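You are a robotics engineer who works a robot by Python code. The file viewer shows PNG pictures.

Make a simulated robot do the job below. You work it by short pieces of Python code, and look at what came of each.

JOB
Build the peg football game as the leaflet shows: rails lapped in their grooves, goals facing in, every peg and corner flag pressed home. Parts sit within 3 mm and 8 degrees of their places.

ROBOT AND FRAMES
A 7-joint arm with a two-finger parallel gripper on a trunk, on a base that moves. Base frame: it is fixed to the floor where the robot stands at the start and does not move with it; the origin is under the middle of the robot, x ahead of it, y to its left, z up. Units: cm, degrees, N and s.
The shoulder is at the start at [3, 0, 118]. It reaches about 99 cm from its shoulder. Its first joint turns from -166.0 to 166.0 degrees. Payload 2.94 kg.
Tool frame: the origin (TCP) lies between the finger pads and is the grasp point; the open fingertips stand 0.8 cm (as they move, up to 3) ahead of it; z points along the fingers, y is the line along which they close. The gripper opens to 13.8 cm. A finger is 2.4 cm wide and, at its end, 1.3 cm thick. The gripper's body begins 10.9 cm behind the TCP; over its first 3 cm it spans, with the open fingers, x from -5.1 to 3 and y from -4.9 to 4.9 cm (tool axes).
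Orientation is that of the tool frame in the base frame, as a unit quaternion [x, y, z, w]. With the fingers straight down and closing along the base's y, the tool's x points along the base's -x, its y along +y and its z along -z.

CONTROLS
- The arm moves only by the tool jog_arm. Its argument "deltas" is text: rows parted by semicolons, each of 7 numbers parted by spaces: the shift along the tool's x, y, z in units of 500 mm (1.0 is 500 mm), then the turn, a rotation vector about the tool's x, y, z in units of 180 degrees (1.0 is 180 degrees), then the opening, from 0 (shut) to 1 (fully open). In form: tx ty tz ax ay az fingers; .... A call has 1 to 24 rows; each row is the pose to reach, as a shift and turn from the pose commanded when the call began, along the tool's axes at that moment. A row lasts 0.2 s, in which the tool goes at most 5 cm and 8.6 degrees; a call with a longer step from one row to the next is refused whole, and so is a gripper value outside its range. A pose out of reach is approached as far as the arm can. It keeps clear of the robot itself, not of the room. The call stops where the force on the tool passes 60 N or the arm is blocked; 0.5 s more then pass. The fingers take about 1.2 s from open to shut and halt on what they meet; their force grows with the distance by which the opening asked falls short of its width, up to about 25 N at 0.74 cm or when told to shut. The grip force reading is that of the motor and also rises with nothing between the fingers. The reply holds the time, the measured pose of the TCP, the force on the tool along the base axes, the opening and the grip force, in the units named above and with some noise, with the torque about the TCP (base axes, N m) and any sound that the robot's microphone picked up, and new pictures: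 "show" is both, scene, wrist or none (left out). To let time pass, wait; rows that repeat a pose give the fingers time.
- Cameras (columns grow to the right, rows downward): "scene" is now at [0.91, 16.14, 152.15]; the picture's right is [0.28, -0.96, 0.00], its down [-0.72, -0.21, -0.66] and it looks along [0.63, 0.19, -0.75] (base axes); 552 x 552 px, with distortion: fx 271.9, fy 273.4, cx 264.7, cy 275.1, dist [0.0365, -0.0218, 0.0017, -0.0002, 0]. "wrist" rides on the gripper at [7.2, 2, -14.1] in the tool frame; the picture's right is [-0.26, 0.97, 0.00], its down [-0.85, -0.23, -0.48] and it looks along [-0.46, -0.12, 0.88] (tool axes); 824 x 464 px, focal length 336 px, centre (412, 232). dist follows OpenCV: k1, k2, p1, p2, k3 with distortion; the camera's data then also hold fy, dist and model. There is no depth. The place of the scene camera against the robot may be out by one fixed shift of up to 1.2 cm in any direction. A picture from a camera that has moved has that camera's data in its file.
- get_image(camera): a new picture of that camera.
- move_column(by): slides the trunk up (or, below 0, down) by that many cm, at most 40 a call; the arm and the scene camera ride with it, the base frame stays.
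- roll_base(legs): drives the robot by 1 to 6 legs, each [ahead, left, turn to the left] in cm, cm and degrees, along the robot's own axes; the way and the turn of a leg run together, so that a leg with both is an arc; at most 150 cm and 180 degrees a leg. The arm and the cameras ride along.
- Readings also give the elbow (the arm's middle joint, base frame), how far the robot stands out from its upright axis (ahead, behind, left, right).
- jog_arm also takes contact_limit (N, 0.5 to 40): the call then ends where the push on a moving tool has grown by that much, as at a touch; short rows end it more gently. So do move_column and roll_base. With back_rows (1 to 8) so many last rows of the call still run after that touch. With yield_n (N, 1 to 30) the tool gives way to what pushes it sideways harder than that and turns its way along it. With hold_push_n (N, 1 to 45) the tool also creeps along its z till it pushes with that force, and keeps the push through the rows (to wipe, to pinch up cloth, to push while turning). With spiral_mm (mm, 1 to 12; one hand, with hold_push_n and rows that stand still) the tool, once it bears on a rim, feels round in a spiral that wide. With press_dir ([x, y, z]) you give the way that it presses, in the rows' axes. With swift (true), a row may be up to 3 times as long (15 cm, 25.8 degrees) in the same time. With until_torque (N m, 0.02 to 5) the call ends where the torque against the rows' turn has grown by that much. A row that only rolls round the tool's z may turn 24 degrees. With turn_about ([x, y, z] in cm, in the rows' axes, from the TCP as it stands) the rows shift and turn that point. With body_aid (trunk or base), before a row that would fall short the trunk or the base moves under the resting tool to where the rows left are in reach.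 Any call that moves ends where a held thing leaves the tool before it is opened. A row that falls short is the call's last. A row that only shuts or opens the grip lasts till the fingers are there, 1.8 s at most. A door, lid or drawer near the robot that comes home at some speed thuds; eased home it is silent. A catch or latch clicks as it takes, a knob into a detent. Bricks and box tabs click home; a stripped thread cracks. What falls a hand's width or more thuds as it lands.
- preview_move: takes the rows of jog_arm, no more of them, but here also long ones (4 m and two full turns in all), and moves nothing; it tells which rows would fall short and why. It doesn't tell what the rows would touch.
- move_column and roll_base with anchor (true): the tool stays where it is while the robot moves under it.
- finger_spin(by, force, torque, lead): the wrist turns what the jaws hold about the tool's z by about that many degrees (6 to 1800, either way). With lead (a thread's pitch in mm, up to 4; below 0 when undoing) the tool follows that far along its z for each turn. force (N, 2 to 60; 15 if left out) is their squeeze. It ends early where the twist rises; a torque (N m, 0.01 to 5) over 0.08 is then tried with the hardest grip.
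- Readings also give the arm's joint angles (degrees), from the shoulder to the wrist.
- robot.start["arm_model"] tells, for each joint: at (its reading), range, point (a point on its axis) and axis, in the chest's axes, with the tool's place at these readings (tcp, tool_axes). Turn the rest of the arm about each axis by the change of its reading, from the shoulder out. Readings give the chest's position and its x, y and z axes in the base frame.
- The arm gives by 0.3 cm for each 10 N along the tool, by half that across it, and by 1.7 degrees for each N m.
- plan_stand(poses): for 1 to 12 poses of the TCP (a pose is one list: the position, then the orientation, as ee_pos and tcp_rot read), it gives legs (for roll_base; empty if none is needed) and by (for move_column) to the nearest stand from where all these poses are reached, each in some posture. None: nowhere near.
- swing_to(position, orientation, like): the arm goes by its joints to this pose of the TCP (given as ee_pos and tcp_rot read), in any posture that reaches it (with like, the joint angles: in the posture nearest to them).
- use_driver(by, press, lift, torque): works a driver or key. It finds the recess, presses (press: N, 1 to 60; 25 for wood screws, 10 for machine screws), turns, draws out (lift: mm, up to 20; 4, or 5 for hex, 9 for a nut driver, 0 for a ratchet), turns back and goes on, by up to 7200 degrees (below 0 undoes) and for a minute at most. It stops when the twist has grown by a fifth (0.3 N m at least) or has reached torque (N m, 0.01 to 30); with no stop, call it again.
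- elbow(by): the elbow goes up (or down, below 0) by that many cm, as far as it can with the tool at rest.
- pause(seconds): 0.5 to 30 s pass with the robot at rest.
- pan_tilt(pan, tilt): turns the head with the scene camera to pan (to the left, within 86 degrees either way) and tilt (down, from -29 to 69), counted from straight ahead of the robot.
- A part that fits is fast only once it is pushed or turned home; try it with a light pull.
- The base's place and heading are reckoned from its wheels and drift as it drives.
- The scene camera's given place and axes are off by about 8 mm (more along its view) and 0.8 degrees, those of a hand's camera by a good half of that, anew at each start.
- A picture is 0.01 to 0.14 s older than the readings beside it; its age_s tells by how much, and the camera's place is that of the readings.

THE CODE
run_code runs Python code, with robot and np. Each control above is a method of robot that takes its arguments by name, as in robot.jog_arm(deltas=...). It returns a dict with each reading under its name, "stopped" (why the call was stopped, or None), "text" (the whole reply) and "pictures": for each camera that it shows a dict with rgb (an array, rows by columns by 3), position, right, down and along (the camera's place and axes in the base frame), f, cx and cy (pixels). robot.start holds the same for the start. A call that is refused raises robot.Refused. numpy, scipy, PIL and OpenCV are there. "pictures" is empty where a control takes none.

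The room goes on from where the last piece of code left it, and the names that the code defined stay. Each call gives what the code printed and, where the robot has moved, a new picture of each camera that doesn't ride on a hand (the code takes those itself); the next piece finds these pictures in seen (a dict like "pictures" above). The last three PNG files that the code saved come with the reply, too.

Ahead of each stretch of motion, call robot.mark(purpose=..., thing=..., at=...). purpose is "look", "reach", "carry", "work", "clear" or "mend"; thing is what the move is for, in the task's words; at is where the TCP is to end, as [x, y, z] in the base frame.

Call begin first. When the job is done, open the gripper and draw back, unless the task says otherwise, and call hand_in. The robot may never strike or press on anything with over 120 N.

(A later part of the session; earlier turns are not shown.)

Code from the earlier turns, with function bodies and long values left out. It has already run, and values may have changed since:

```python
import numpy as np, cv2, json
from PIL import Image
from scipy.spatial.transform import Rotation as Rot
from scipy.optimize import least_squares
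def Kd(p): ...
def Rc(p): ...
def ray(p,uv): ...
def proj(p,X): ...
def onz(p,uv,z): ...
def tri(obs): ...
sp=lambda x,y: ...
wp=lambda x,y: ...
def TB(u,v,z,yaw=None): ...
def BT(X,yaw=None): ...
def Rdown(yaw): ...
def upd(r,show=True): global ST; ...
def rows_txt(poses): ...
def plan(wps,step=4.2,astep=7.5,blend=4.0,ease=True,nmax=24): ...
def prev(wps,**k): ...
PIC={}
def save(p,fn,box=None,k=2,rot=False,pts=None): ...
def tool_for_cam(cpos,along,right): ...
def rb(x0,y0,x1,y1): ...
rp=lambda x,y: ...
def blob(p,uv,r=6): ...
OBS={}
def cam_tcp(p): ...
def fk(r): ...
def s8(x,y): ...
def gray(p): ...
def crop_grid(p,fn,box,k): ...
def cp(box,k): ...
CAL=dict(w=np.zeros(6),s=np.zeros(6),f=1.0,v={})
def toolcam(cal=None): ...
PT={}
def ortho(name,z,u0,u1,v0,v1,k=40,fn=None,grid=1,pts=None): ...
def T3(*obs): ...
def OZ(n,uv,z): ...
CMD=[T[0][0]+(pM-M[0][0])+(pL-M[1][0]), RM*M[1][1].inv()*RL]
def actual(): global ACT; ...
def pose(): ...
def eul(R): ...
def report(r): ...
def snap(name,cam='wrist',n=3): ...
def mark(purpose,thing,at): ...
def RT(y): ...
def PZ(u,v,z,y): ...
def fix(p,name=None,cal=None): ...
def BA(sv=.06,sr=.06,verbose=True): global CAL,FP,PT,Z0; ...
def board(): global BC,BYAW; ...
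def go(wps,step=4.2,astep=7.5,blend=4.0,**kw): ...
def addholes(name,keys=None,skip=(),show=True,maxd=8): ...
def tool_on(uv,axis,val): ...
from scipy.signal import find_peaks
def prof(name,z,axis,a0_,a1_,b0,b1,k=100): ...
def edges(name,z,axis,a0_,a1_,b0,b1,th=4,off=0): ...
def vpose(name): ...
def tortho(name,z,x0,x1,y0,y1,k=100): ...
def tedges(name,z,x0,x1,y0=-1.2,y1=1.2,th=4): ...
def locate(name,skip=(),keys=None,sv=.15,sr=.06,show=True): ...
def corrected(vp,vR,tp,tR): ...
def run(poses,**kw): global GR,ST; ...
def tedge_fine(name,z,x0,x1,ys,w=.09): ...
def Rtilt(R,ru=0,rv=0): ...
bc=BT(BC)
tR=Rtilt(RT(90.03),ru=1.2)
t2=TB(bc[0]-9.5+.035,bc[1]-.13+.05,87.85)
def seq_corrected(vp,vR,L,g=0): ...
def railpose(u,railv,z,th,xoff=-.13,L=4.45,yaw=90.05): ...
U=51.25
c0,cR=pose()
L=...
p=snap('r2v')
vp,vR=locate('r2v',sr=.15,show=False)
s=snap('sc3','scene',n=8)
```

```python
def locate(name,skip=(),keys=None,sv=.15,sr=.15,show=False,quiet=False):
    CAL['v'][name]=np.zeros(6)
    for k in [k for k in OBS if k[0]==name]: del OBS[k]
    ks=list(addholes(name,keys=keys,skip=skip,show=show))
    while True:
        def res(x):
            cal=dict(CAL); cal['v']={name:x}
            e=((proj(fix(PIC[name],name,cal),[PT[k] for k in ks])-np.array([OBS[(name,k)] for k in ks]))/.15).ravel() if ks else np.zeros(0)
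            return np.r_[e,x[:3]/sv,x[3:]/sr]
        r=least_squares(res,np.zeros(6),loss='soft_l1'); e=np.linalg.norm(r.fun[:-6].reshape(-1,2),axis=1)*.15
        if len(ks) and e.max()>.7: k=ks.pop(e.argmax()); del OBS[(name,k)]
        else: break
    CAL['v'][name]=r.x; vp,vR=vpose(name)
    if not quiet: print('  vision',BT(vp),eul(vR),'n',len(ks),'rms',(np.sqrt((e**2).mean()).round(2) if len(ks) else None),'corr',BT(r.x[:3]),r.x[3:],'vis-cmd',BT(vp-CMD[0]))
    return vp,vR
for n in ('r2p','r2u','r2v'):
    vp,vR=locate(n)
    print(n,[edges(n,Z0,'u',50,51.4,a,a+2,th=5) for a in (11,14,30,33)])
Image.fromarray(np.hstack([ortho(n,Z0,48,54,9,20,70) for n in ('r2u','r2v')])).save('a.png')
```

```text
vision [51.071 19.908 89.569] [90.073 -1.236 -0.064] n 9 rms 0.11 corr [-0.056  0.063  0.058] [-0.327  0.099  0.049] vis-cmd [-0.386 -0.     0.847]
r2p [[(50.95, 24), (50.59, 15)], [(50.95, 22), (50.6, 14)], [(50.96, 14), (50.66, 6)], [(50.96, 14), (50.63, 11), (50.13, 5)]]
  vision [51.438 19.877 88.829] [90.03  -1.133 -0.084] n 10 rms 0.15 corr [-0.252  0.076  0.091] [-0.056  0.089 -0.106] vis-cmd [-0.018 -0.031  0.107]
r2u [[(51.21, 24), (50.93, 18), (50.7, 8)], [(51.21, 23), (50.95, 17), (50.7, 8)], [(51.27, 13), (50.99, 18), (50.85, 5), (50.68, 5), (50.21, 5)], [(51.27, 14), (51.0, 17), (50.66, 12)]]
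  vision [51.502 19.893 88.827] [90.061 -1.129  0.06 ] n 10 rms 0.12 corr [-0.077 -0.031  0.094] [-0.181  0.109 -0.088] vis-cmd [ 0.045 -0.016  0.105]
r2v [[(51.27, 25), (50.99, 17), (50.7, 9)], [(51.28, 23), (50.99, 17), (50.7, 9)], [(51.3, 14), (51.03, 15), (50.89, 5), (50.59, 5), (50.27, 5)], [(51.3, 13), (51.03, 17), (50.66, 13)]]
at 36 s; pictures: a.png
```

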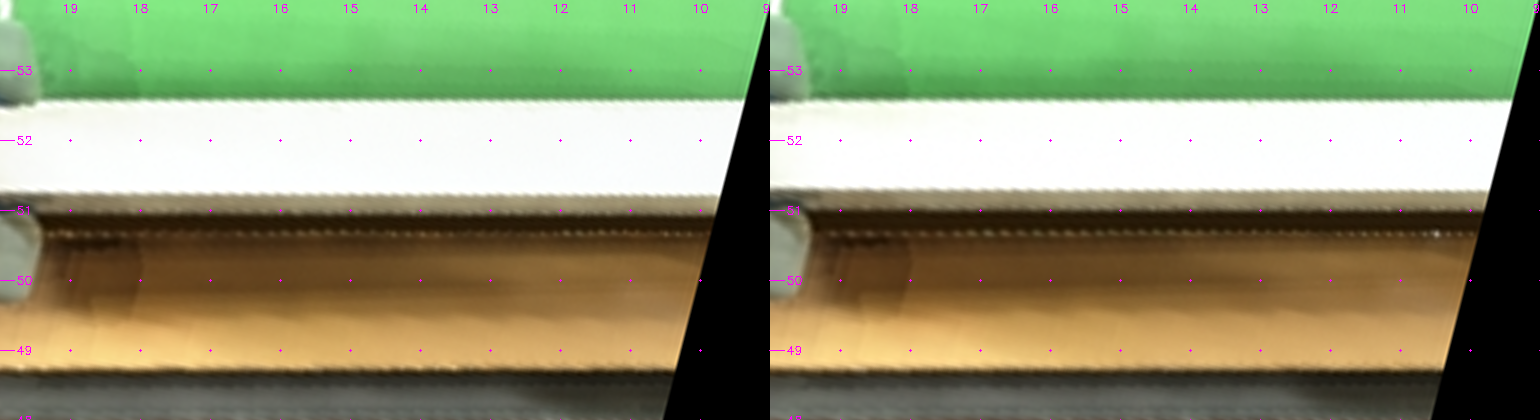

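```python
c0,cR=pose()
L=[(-.06,0),(-.12,0),(-.17,0),(-.21,0),(-.25,0),(-.29,0),(-.32,0),(-.32,0),(-.31,-.06),(-.3,-.12),(-.3,-.17),(-.3,-.21),(-.3,-.21),(-.3,-.21)]
run([(c0+TB(*d,0),cR,0) for d in L],hold_push_n=4)
p=snap('r2w'); vp,vR=locate('r2w')
print([tedge_fine(n,4.45,x0,x1,[-1.06,.2]) for n in ('r2w',) for x0,x1 in ((6.5,9),(-11,-8))])
print([edges('r2w',Z0,'u',50,51.4,a,a+2,th=5) for a in (11,14,30,33)])
s=snap('sc3','scene',n=8); save(s,'a.png',box=(255,275,425,400),k=9)
```

```text
t 38.6 stop None | act [51.232 19.604 88.261] ypr [90.076 -1.56   0.012] | act-cmd [0. 0. 0.] [ 0.338 -0.095  0.046] | F [ 0.4 -0.3  2.3] M [0.23 0.01 0.06] gap 0.98 24.8 q [-3.0, 27.7, 10.4, 137.8, -12.7, 14.8, -65.9]
    ['mean force: [0.05, 0.39, 0.92]']
  vision [51.21  19.736 88.338] [90.131 -1.783 -0.044] n 10 rms 0.12 corr [-0.029  0.077  0.046] [-0.229  0.031 -0.046] vis-cmd [-0.023  0.132  0.078]
[array([-1.027,  0.202]), array([-1.048,  0.199])]
[[(50.98, 26), (50.8, 7)], [(50.98, 26), (50.7, 8)], [(50.98, 16), (50.7, 14), (50.27, 5)], [(50.98, 15), (50.7, 14), (50.23, 5)]]
at 39 s; pictures: scene, a.png
```

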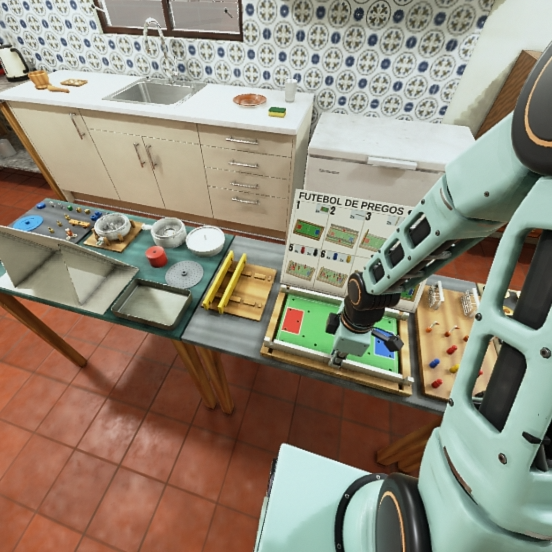

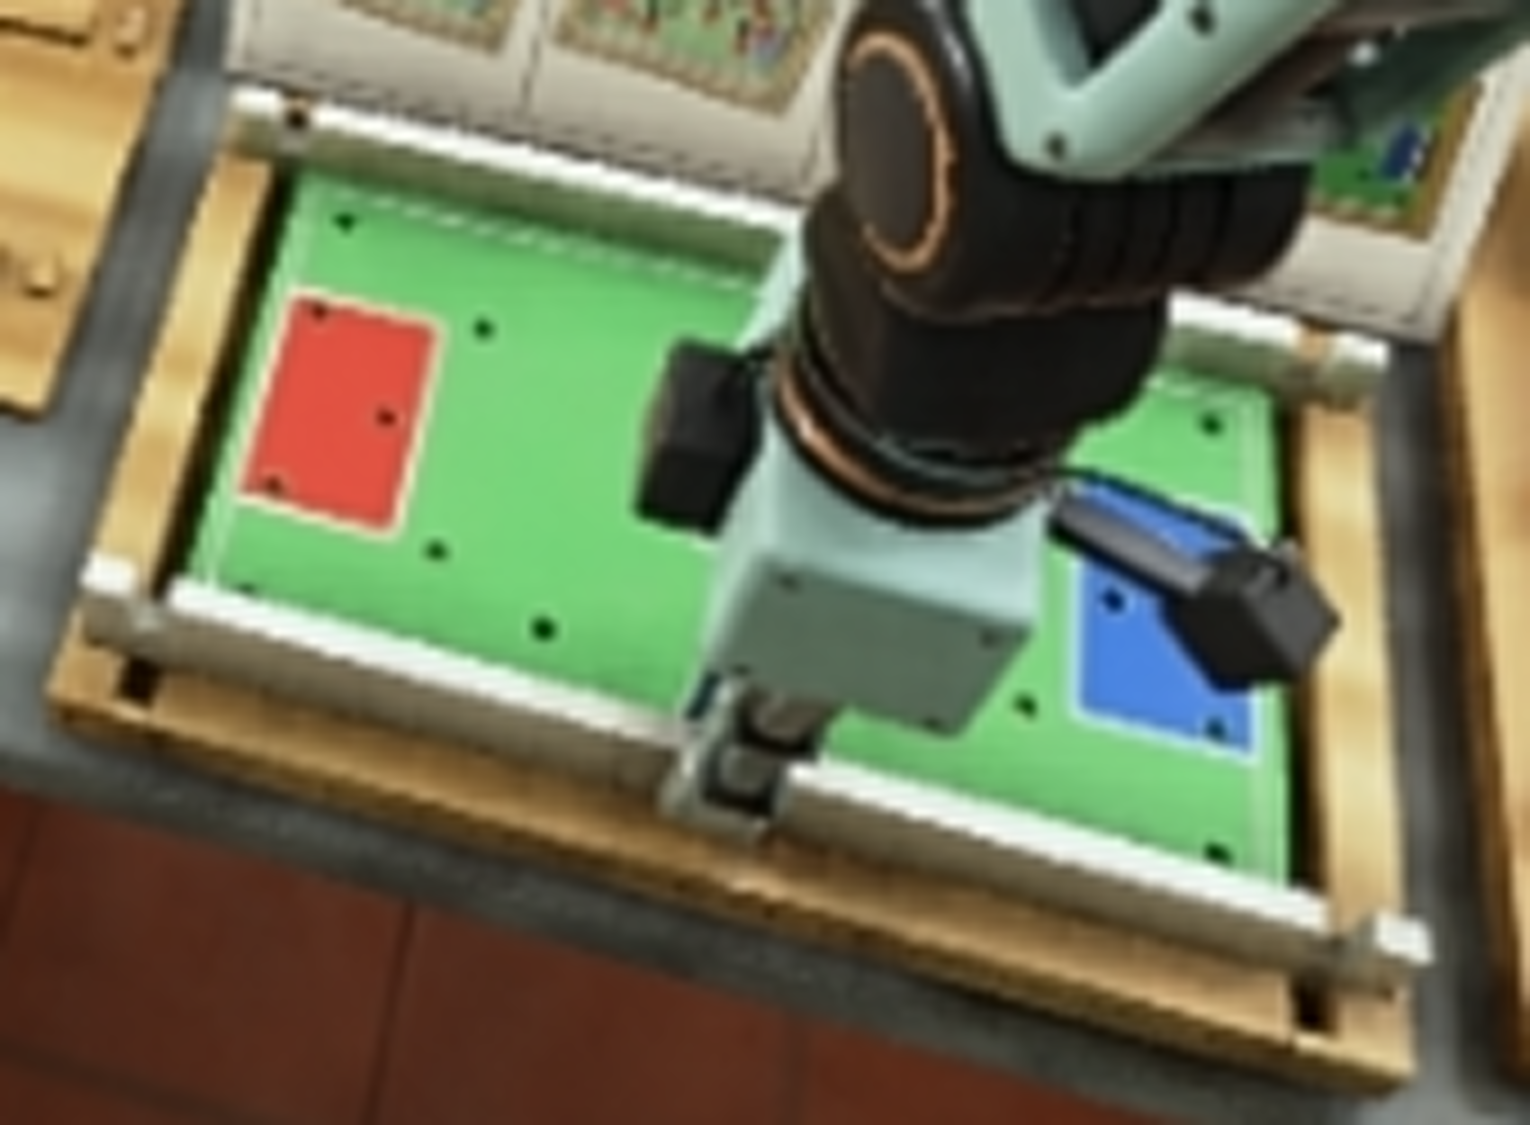

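```python
c0,cR=pose()
L=[(-.06,0),(-.11,0),(-.15,0),(-.15,-.3),(-.13,-.6),(-.1,-.9),(-.08,-1.2),(-.06,-1.3),(-.06,-1.3),(-.06,-1.3)]
run([(c0+TB(0,d,0),Rtilt(cR,ru=a),0) for d,a in L],hold_push_n=7)
p=snap('r2x'); vp,vR=locate('r2x')
print([tedge_fine(n,4.45,x0,x1,[-1.06,.2]) for n in ('r2x',) for x0,x1 in ((6.5,9),(-11,-8))])
s=snap('sc3','scene',n=8); save(s,'a.png',box=(255,275,425,400),k=9)
```

```text
t 40.8 stop None | act [51.221 19.754 87.77 ] ypr [89.971  0.084 -0.022] | act-cmd [0. 0. 0.] [-0.007 -0.13  -0.056] | F [-0.7  0.4  4.9] M [0.03 0.05 0.05] gap 0.98 24.8 q [-7.2, 28.6, 7.3, 137.4, -14.1, 14.7, -63.1]
    ['mean force: [-0.98, 0.71, 7.23]']
  vision [51.17  19.727 87.813] [90.071 -0.051 -0.025] n 10 rms 0.11 corr [-0.039 -0.064  0.025] [-0.131  0.076 -0.073] vis-cmd [-0.051 -0.027  0.042]
[array([-1.018,  0.211]), array([-1.053,  0.197])]
at 41 s; pictures: scene, a.png
```

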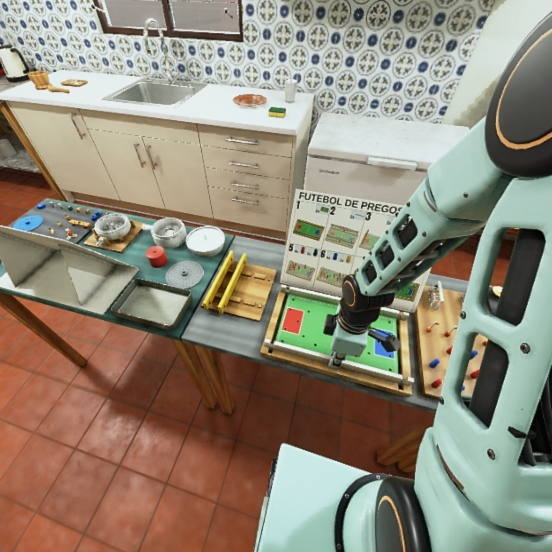

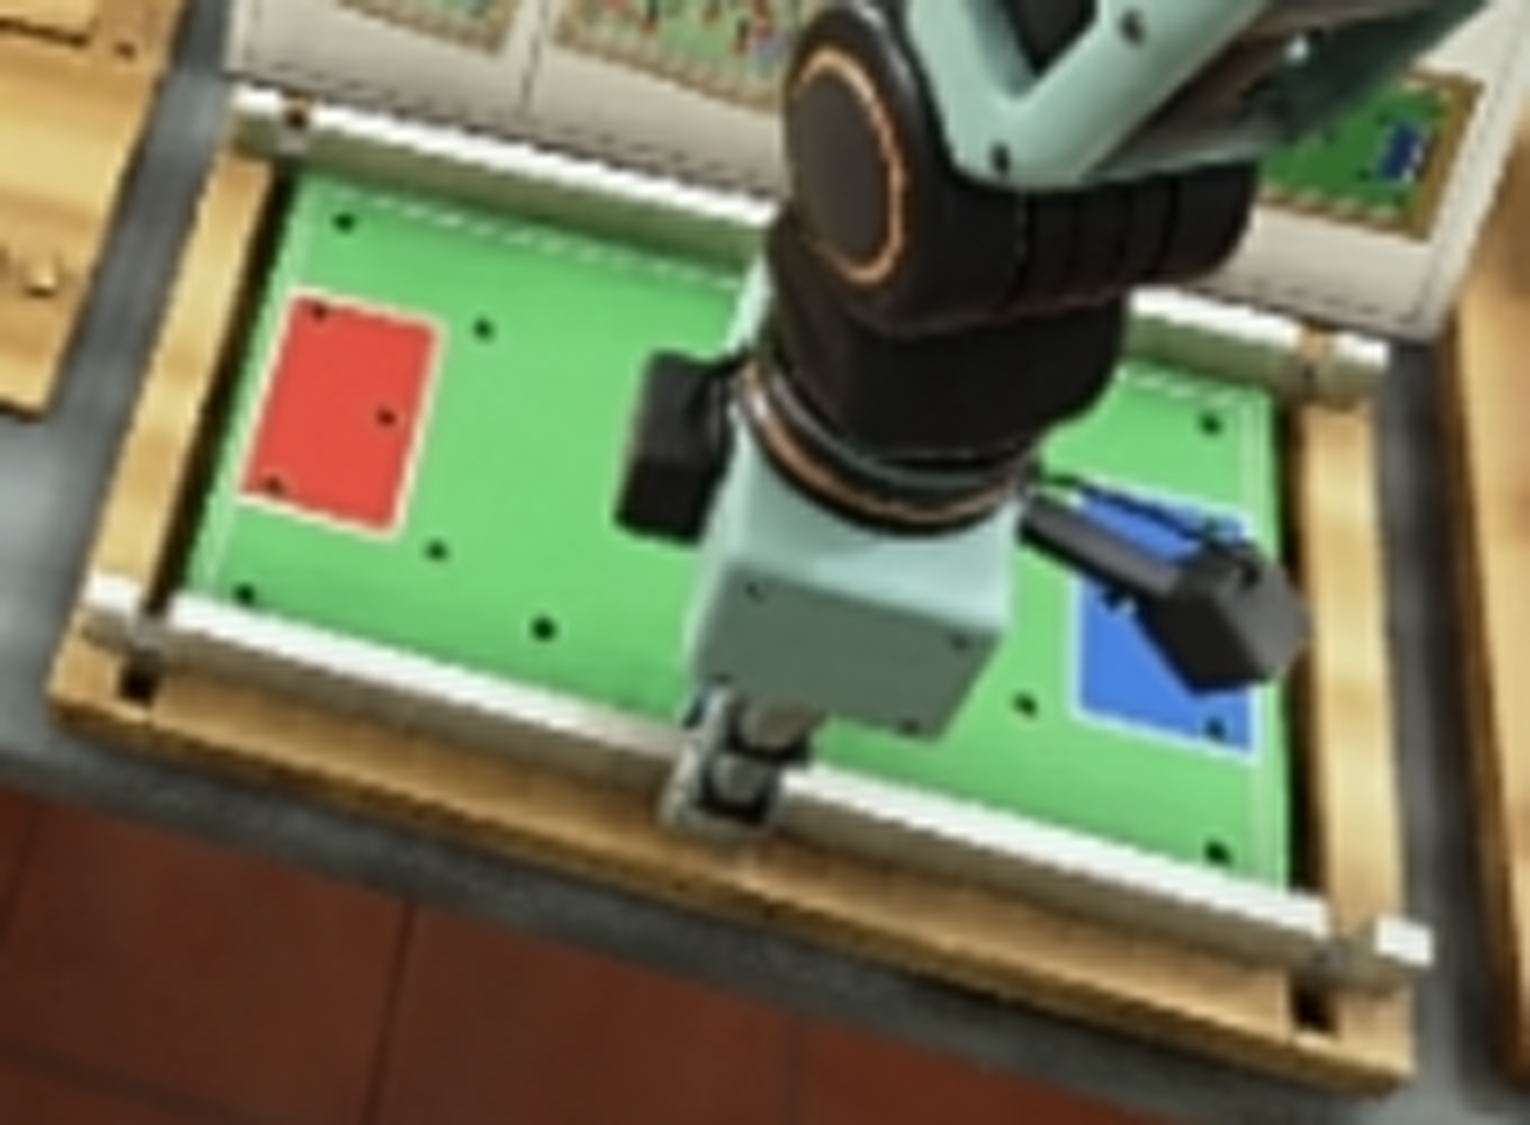

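```python
c0,cR=pose()
mark('clear','long rail',c0+[0,0,5])
run([(c0+[0,0,.1],cR,0),(c0+[0,0,.1],cR,.18)])
def approach(g,R,via,op=.18,zh=2.2,**k):
    ps=plan(via+[(g+[0,0,zh],R,op)],**{'blend':2.5,**k})
    return ps+[(g+[0,0,zh*.45],R,op),(g+[0,0,.15],R,op),(g,R,op)]
def checked(ps,**kw):
    t=robot.preview_move(deltas=rows_txt(ps))['text']
    if 'every row is in reach' not in t: raise RuntimeError(t)
    return run(ps,**kw)
g=TB(69.27,54.03,87.25)
mark('reach','short rail',g)
ps=approach(g,RT(0),[(c0+[0,0,5.5],None,.18),(g+[0,0,6.5],RT(0),.18)])+[(g,RT(0),0)]
print(len(ps)); checked(ps)
p=snap('r3g'); vp,vR=locate('r3g'); save(p,'a.png')
print([tedges('r3g',4.35,x,x+1) for x in (8,4,-8,-10)])
print('Y2',edges('r3g',86.47,'u',80,82,58.65,59.05,th=6),'Y1',edges('r3g',86.47,'u',80,82,53.85,54.25,th=4))
```

```text
t 41.5 stop None | act [51.158 19.732 87.626] ypr [90.075  0.099  0.034] | act-cmd [-0.063 -0.022 -0.244] [-0.021 -0.075  0.048] | F [-0.4  0.9  0.5] M [ 0.02 -0.03 -0.01] gap 2.54 0.1 q [-7.3, 28.7, 7.2, 137.4, -14.2, 14.5, -63.0]
20
t 46.4 stop None | act [69.258 54.135 87.009] ypr [ 0.075  0.151 -0.235] | act-cmd [-0.012  0.105 -0.241] [-0.235  0.151  0.076] | F [-0.   0.2  0. ] M [ 0.01 -0.    0.  ] gap 0.98 24.8 q [-44.4, 63.8, -7.4, 60.3, 7.9, 56.6, 36.3]
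  vision [69.319 54.091 87.025] [ 0.042  0.076 -0.251] n 2 rms 0.05 corr [ 0.044 -0.036  0.006] [-0.076 -0.012  0.032] vis-cmd [ 0.049  0.061 -0.225]
[[(-1.0, 23), (0.24, 12), (0.48, 17)], [(-1.01, 23), (0.23, 11), (0.46, 16)], [(-1.04, 18), (-0.27, 19), (0.5, 10), (0.66, 12)], [(-1.05, 12), (0.2, 7), (0.42, 5), (0.64, 7)]]
Y2 [] Y1 []
at 46 s; pictures: scene, a.png
```

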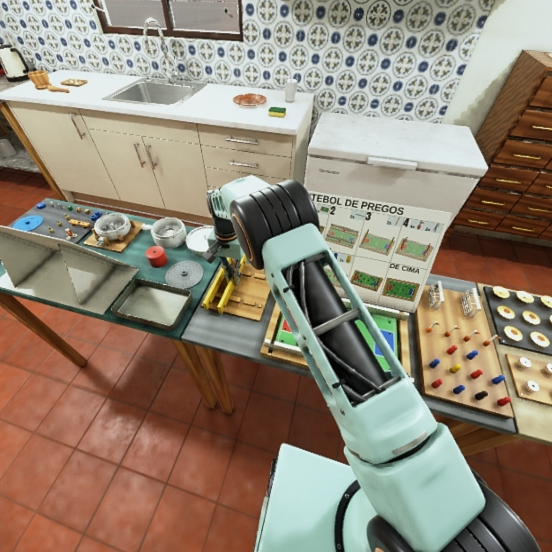

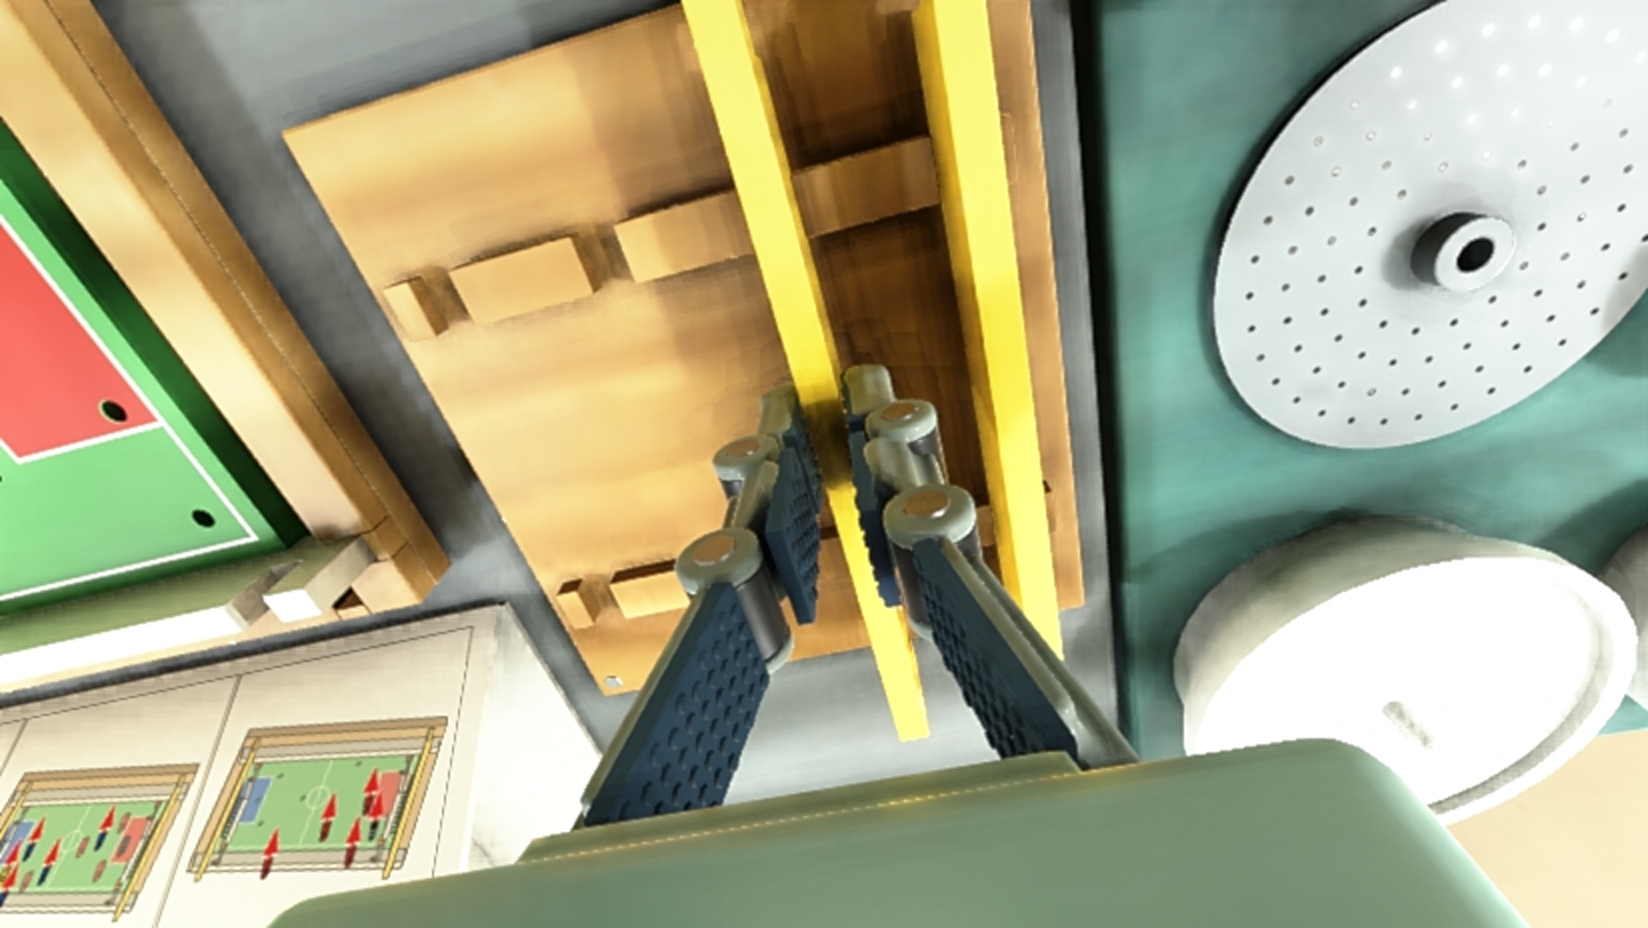

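```python
CMD[0]=CMD[0]+TB(.03,.05,-.23)
def txedges(name,z,x0,x1,y0,y1,th=3):
    pr=tortho(name,z,x0,x1,y0,y1).astype(float).mean(1); g=np.convolve(np.linalg.norm(np.gradient(pr,axis=0),axis=1),np.ones(5)/5,'same')
    return [(round(x1-(i+.5)/100,2),int(g[i])) for i in find_peaks(g,height=th,distance=10)[0].tolist()]
print(txedges('r3g',.55,-12.5,-10.5,-.3,.3))
t3=TB(bc[0]+.07,bc[1]+16.48,87.42); mark('carry','short rail',t3)
c0,cR=pose()
ps=plan([(c0+[0,0,5.2],RT(0),0),(TB(61.3,46,92.8),None,0),(t3+[0,0,4.8],None,0),(t3+[0,0,3.85],None,0)],step=3.5,blend=2.5)
checked(ps)
p=snap('r3p'); vp,vR=locate('r3p')
r=robot.pause(seconds=.5); report(r); p=snap('r3q'); vp,vR=locate('r3q'); save(p,'a.png')
print([tedges('r3q',4.05,x,x+1) for x in (7,4,-10)], txedges('r3q',.55,-12.5,-10.5,-.3,.3))
```

```text
[(-11.39, 3)]
t 48.8 stop None | act [60.796 36.196 91.112] ypr [ 0.192  0.15  -0.035] | act-cmd [-0.008 -0.203 -0.158] [-0.035  0.15   0.192] | F [ 0.1 -0.  -1.1] M [0.   0.05 0.02] gap 0.98 24.7 q [-37.6, 37.1, -8.5, 107.8, 8.7, 35.9, 23.3]
  vision [60.804 36.309 91.219] [ 0.089  0.128 -0.09 ] n 14 rms 0.08 corr [0.007 0.139 0.102] [-0.035 -0.091  0.068] vis-cmd [ 0.    -0.09  -0.051]
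t 49.3 stop None | act [60.771 36.241 91.125] ypr [ 0.202  0.146 -0.095] | act-cmd [-0.033 -0.158 -0.145] [-0.095  0.146  0.202] | F [0.1 0.1 0. ] M [-0.01  0.   -0.01] gap 0.98 24.9 q [-37.7, 37.1, -8.5, 107.8, 8.7, 36.0, 23.4]
    ['mean force: [-0.22, -0.33, -0.51]']
  vision [60.77  36.331 91.181] [ 0.097  0.107 -0.155] n 14 rms 0.09 corr [-0.006  0.119  0.049] [-0.053 -0.093  0.07 ] vis-cmd [-0.034 -0.067 -0.089]
[[(-0.97, 15), (0.51, 35), (0.6, 5), (0.82, 22)], [(-0.98, 10), (0.51, 34), (0.61, 5), (0.8, 25)], [(-0.97, 4), (0.43, 9), (0.65, 5), (0.76, 4)]] [(-11.4, 8), (-12.13, 3)]
at 49 s; pictures: scene, a.png
```

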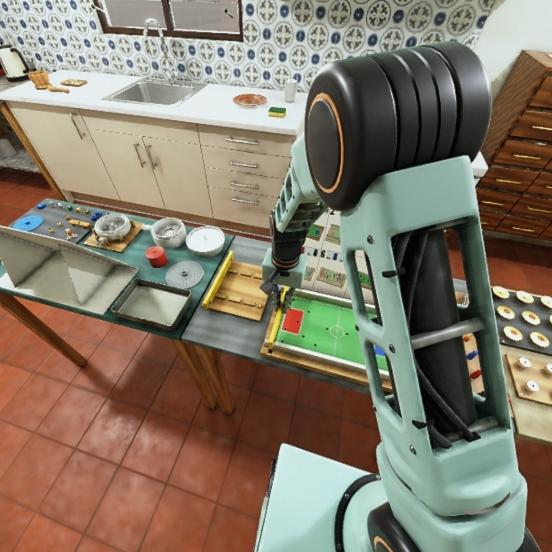

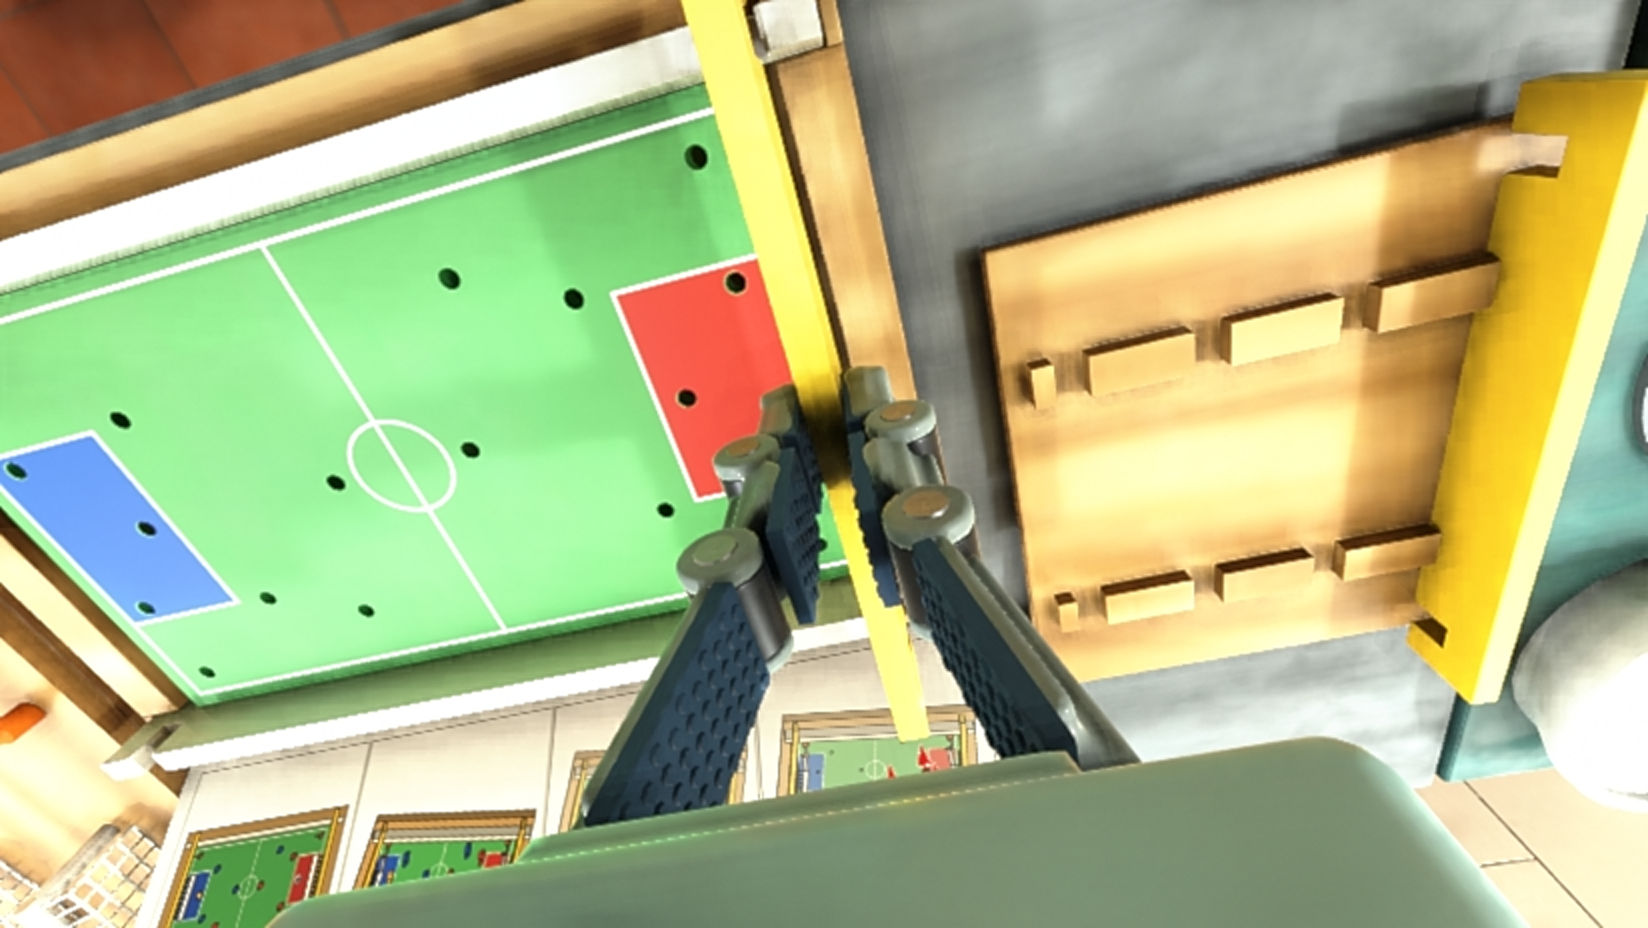

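```python
ZT=86.83
print('near rail u',edges('r3q',ZT,'u',50.2,52.2,20,30,th=5),edges('r3q',ZT,'u',50.2,52.2,37.2,38.1,th=5))
print('far rail u',edges('r3q',ZT,'u',69.3,71.2,10,28,th=5))
print('near notch v',edges('r3q',ZT,'v',36.5,39,50.9,51.5,th=4))
print('far right notch v',edges('r3q',ZT,'v',1,4.6,70,70.5,th=2))
for n in ('r2g','r3g'): print(n,'far left notch',edges(n,ZT,'v',35.3,39,70,70.5,th=3),edges(n,ZT,'u',69.3,71.2,31,35,th=5))
Image.fromarray(np.hstack([ortho('r3q',ZT,49,54,33,40,120),ortho('r2g',ZT,68,73,33,40,120)])).save('a.png')
```

```text
near rail u [(51.9, 20), (51.72, 12), (50.69, 41)] [(51.92, 26), (51.7, 6), (50.73, 22)]
far rail u [(70.84, 8), (69.78, 12)]
near notch v [(38.84, 17), (38.38, 38), (37.05, 17), (36.91, 24), (36.67, 33)]
far right notch v [(3.87, 13), (3.65, 3), (3.48, 3), (3.03, 4), (1.2, 3)]
r2g far left notch [(38.98, 8), (38.84, 5), (38.33, 10), (36.98, 16), (35.91, 15), (35.62, 7)] [(71.12, 14), (70.78, 8), (69.78, 21)]
r3g far left notch [(38.94, 3), (38.34, 7), (36.95, 17), (35.95, 13), (35.62, 6)] [(71.11, 16), (69.77, 19)]
at 49 s; pictures: a.png
```

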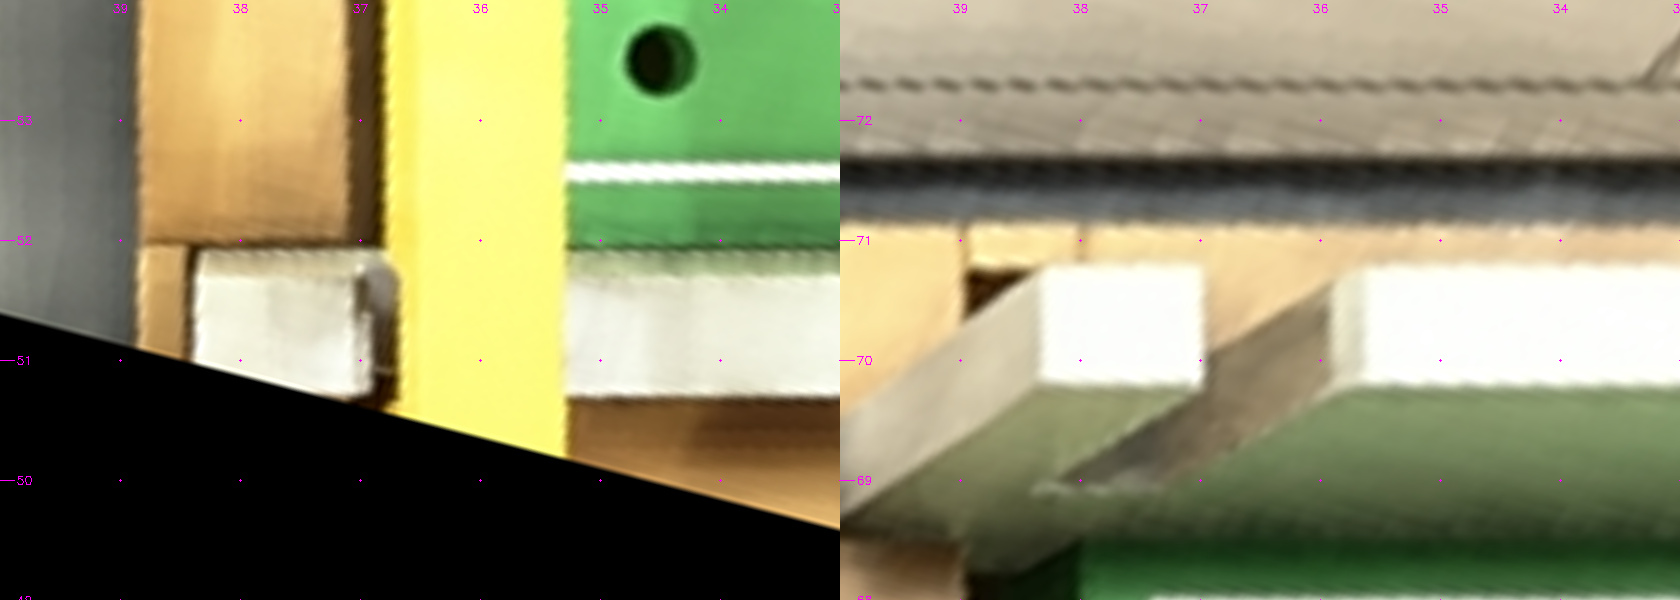

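```python
c,cR=corrected(vp,vR,TB(60.82,36.385,91.1),RT(-.03))
zs=[0,-.25,-.55,-.9,-1.3,-1.7,-2.0,-2.3,-2.6,-2.9,-3.2,-3.45,-3.65,-3.8,-3.95,-4.0]
mark('work','short rail',c+[0,0,-3.7])
run([(c+[0,0,z],cR,0) for z in zs],contact_limit=9)
p=snap('r3r'); vp,vR=locate('r3r'); save(p,'a.png')
```

```text
t 52.7 stop None | act [60.745 36.311 87.614] ypr [-0.075  0.113  0.055] | act-cmd [-0.108 -0.142  0.425] [-0.1    0.22   0.052] | F [-2.3  0.9  4.8] M [0.04 0.17 0.01] gap 0.98 25.4 q [-36.7, 41.7, -7.4, 107.4, 9.6, 31.6, 22.7]
  vision [60.808 36.422 87.506] [-0.007 -0.014  0.012] n 13 rms 0.1 corr [ 0.029  0.114 -0.125] [-0.134  0.025 -0.064] vis-cmd [-0.046 -0.03   0.317]
at 53 s; pictures: scene, a.png
```

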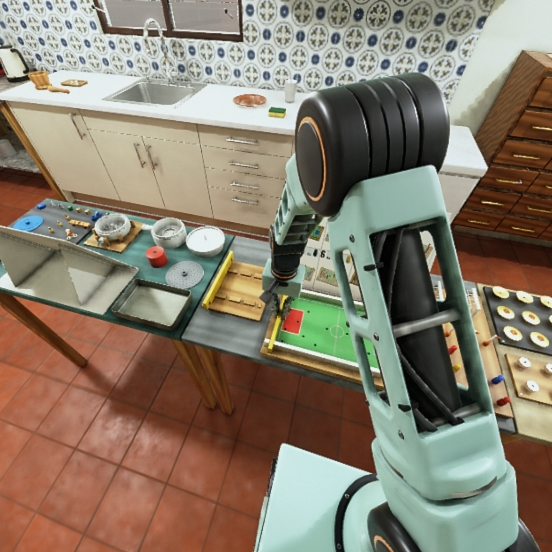

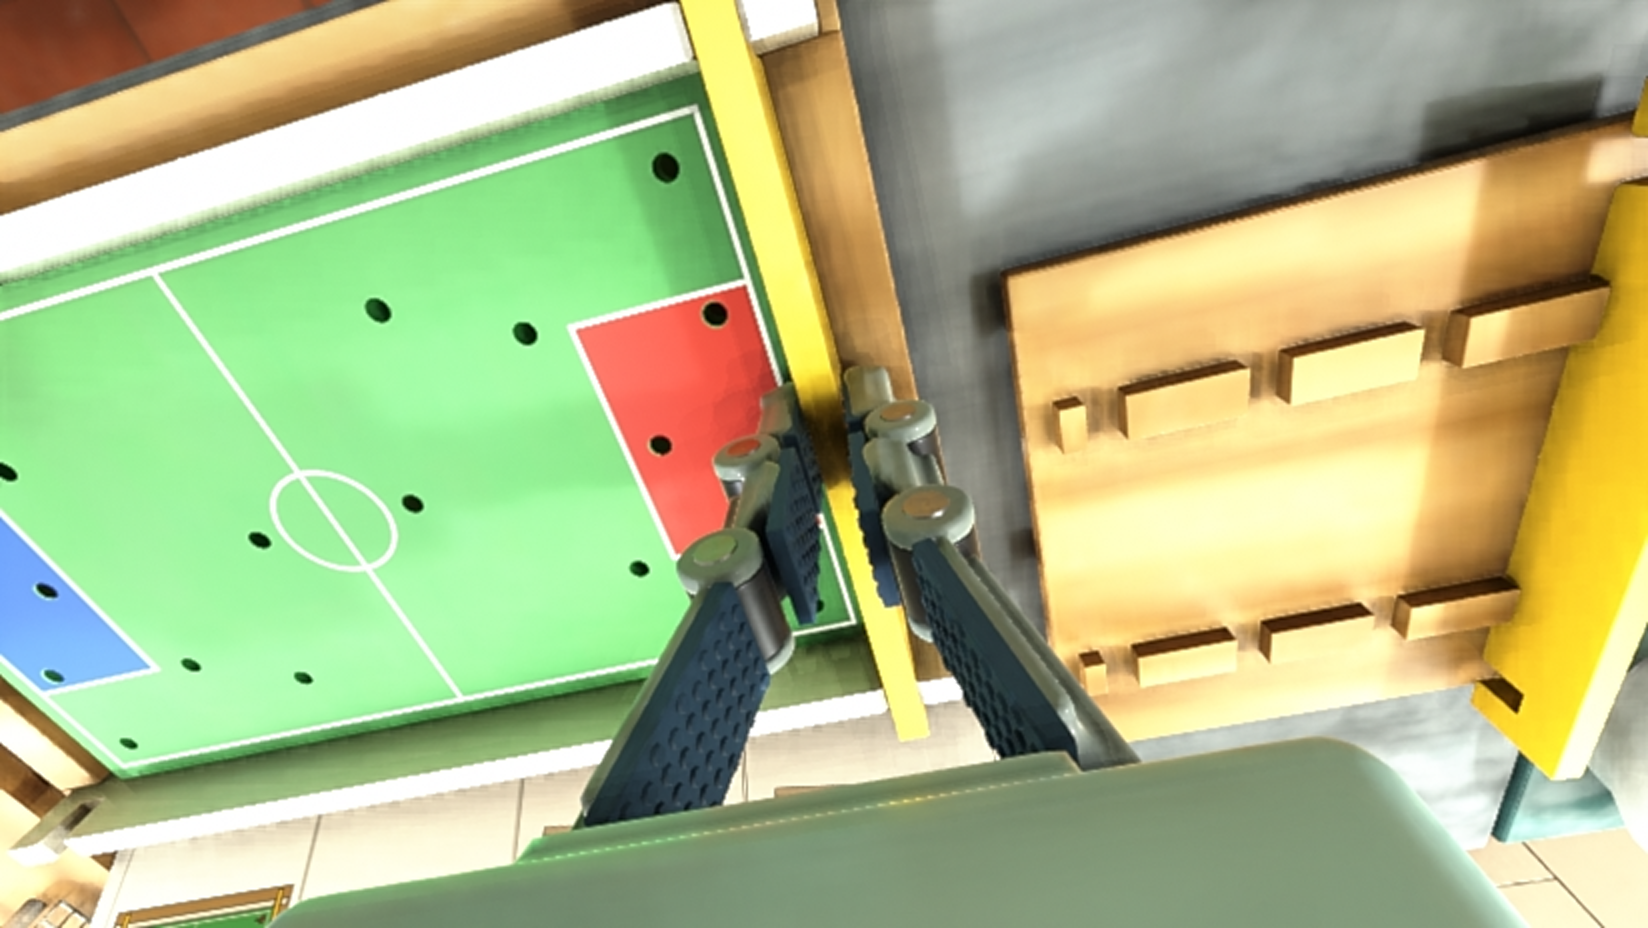

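```python
c0,cR=pose(); c0[2]+=.3
mark('clear','short rail',c0+[0,0,5])
run([(c0,cR,0),(c0,cR,.18)])
g=TB(69.25,58.8,87.3)
mark('reach','short rail',g)
ps=approach(g,RT(0),[(c0+[0,0,5],None,.18),(g+[0,0,5.5],RT(0),.18)])+[(g,RT(0),0)]
checked(ps)
p=snap('r4g'); vp,vR=locate('r4g'); save(p,'a.png')
print([tedges('r4g',4.35,x,x+1) for x in (7,4,-10)],txedges('r4g',vp[2]-86.47,-12.5,-10.5,-.3,.3))
```

```text
t 53.4 stop None | act [60.738 36.307 87.596] ypr [-0.081  0.159  0.132] | act-cmd [-0.115 -0.145  0.106] [-0.023  0.266  0.046] | F [ 0.2 -0.6 -0.9] M [-0.   -0.01  0.  ] gap 2.49 0.0 q [-36.6, 41.6, -7.3, 107.5, 9.6, 31.5, 22.6]
t 57.4 stop None | act [69.158 58.659 87.18 ] ypr [-0.069  0.023  0.222] | act-cmd [-0.092 -0.141 -0.12 ] [ 0.222  0.023 -0.069] | F [0.4 0.2 0. ] M [-0.   -0.01  0.02] gap 1.01 25.3 q [-46.6, 69.5, -7.4, 48.2, 8.1, 62.6, 39.9]
  vision [69.158 58.659 87.18 ] [-0.069  0.023  0.222] n 0 rms None corr [0. 0. 0.] [0. 0. 0.] vis-cmd [-0.092 -0.141 -0.12 ]
[[(-1.08, 27), (0.14, 5), (0.55, 19)], [(-1.08, 26), (0.14, 6), (0.55, 19), (0.69, 7)], [(-1.09, 14), (0.56, 9), (0.74, 4)]] [(-11.39, 3), (-11.5, 3)]
at 57 s; pictures: scene, a.png
```

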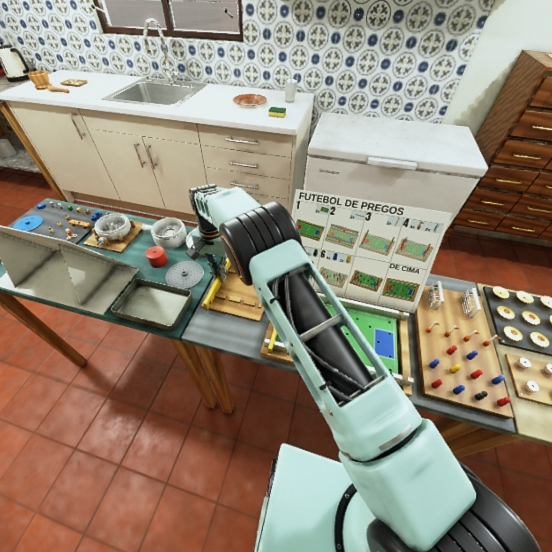

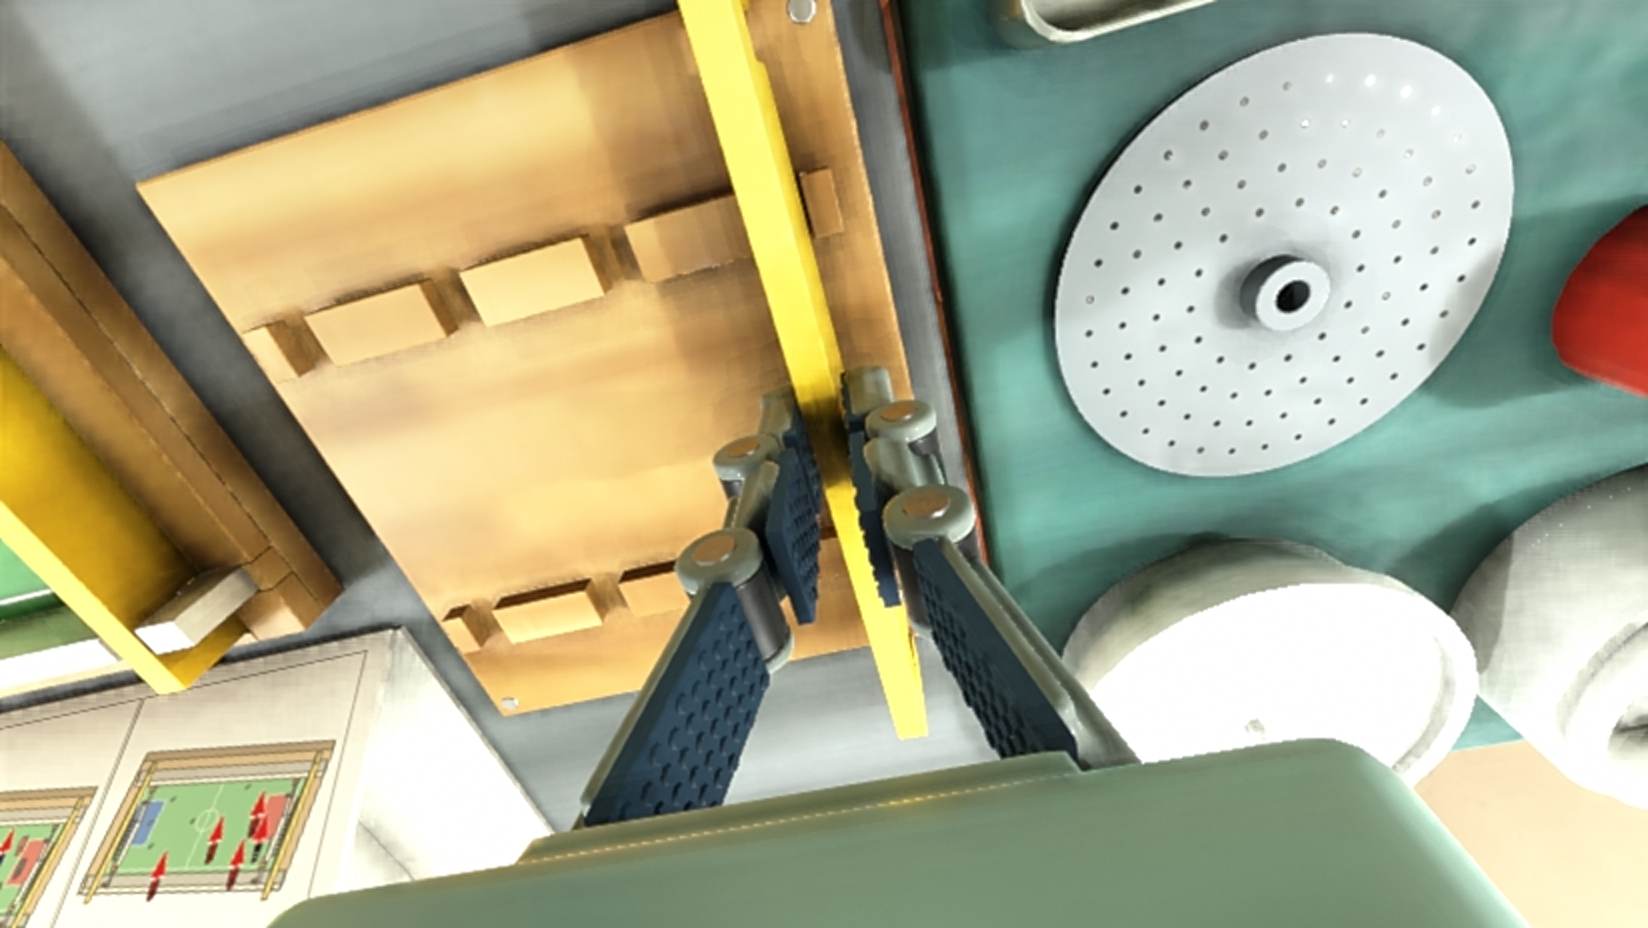

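```python
t4=TB(bc[0]+.07,bc[1]-16.52-.03,87.62); mark('carry','short rail',t4)
c0,cR=pose()
ps=plan([(c0+[0,0,5.3],RT(0),0),(TB(61.5,47,93.3),None,0),(t4+[0,0,5.3],None,0),(t4+[0,0,3.85],None,0)],step=4.0,blend=2.5)
checked(ps+[ps[-1]])
p=snap('r4p'); vp,vR=locate('r4p'); save(p,'a.png')
print([tedges('r4p',4.21,x,x+1) for x in (7,4,-8)], txedges('r4p',.71,-12.5,-10.5,-.3,.3))
print('near rail u',edges('r4p',ZT,'u',50.2,52.2,5,10,th=5),'far',edges('r4p',ZT,'u',69.3,71.2,10,18,th=5))
print('near notch v',edges('r4p',ZT,'v',1,5,50.9,51.5,th=4))
```

```text
t 61.5 stop None | act [60.704  3.263 91.475] ypr [ 0.095 -0.035 -0.022] | act-cmd [-0.1   -0.106  0.005] [-0.022 -0.035  0.095] | F [-0.3 -0.4 -0.5] M [-0.01  0.01 -0.01] gap 1.01 24.3 q [4.7, 30.7, -8.7, 119.7, 8.8, 30.2, -20.2]
  vision [60.626  3.28  91.437] [ 0.074 -0.065  0.057] n 9 rms 0.07 corr [-0.084  0.    -0.04 ] [-0.008  0.064  0.059] vis-cmd [-0.178 -0.089 -0.033]
[[(-1.04, 8), (0.16, 6), (0.55, 24), (0.82, 13)], [(0.55, 20), (0.82, 12)], [(-1.06, 19), (-0.28, 19), (0.5, 9), (0.62, 10)]] [(-11.48, 17)]
near rail u [(51.89, 14), (51.72, 11)] far [(70.84, 12), (69.78, 15)]
near notch v [(4.08, 19), (3.94, 6), (3.62, 28), (3.4, 6), (2.19, 6), (1.38, 32)]
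at 62 s; pictures: scene, a.png
```

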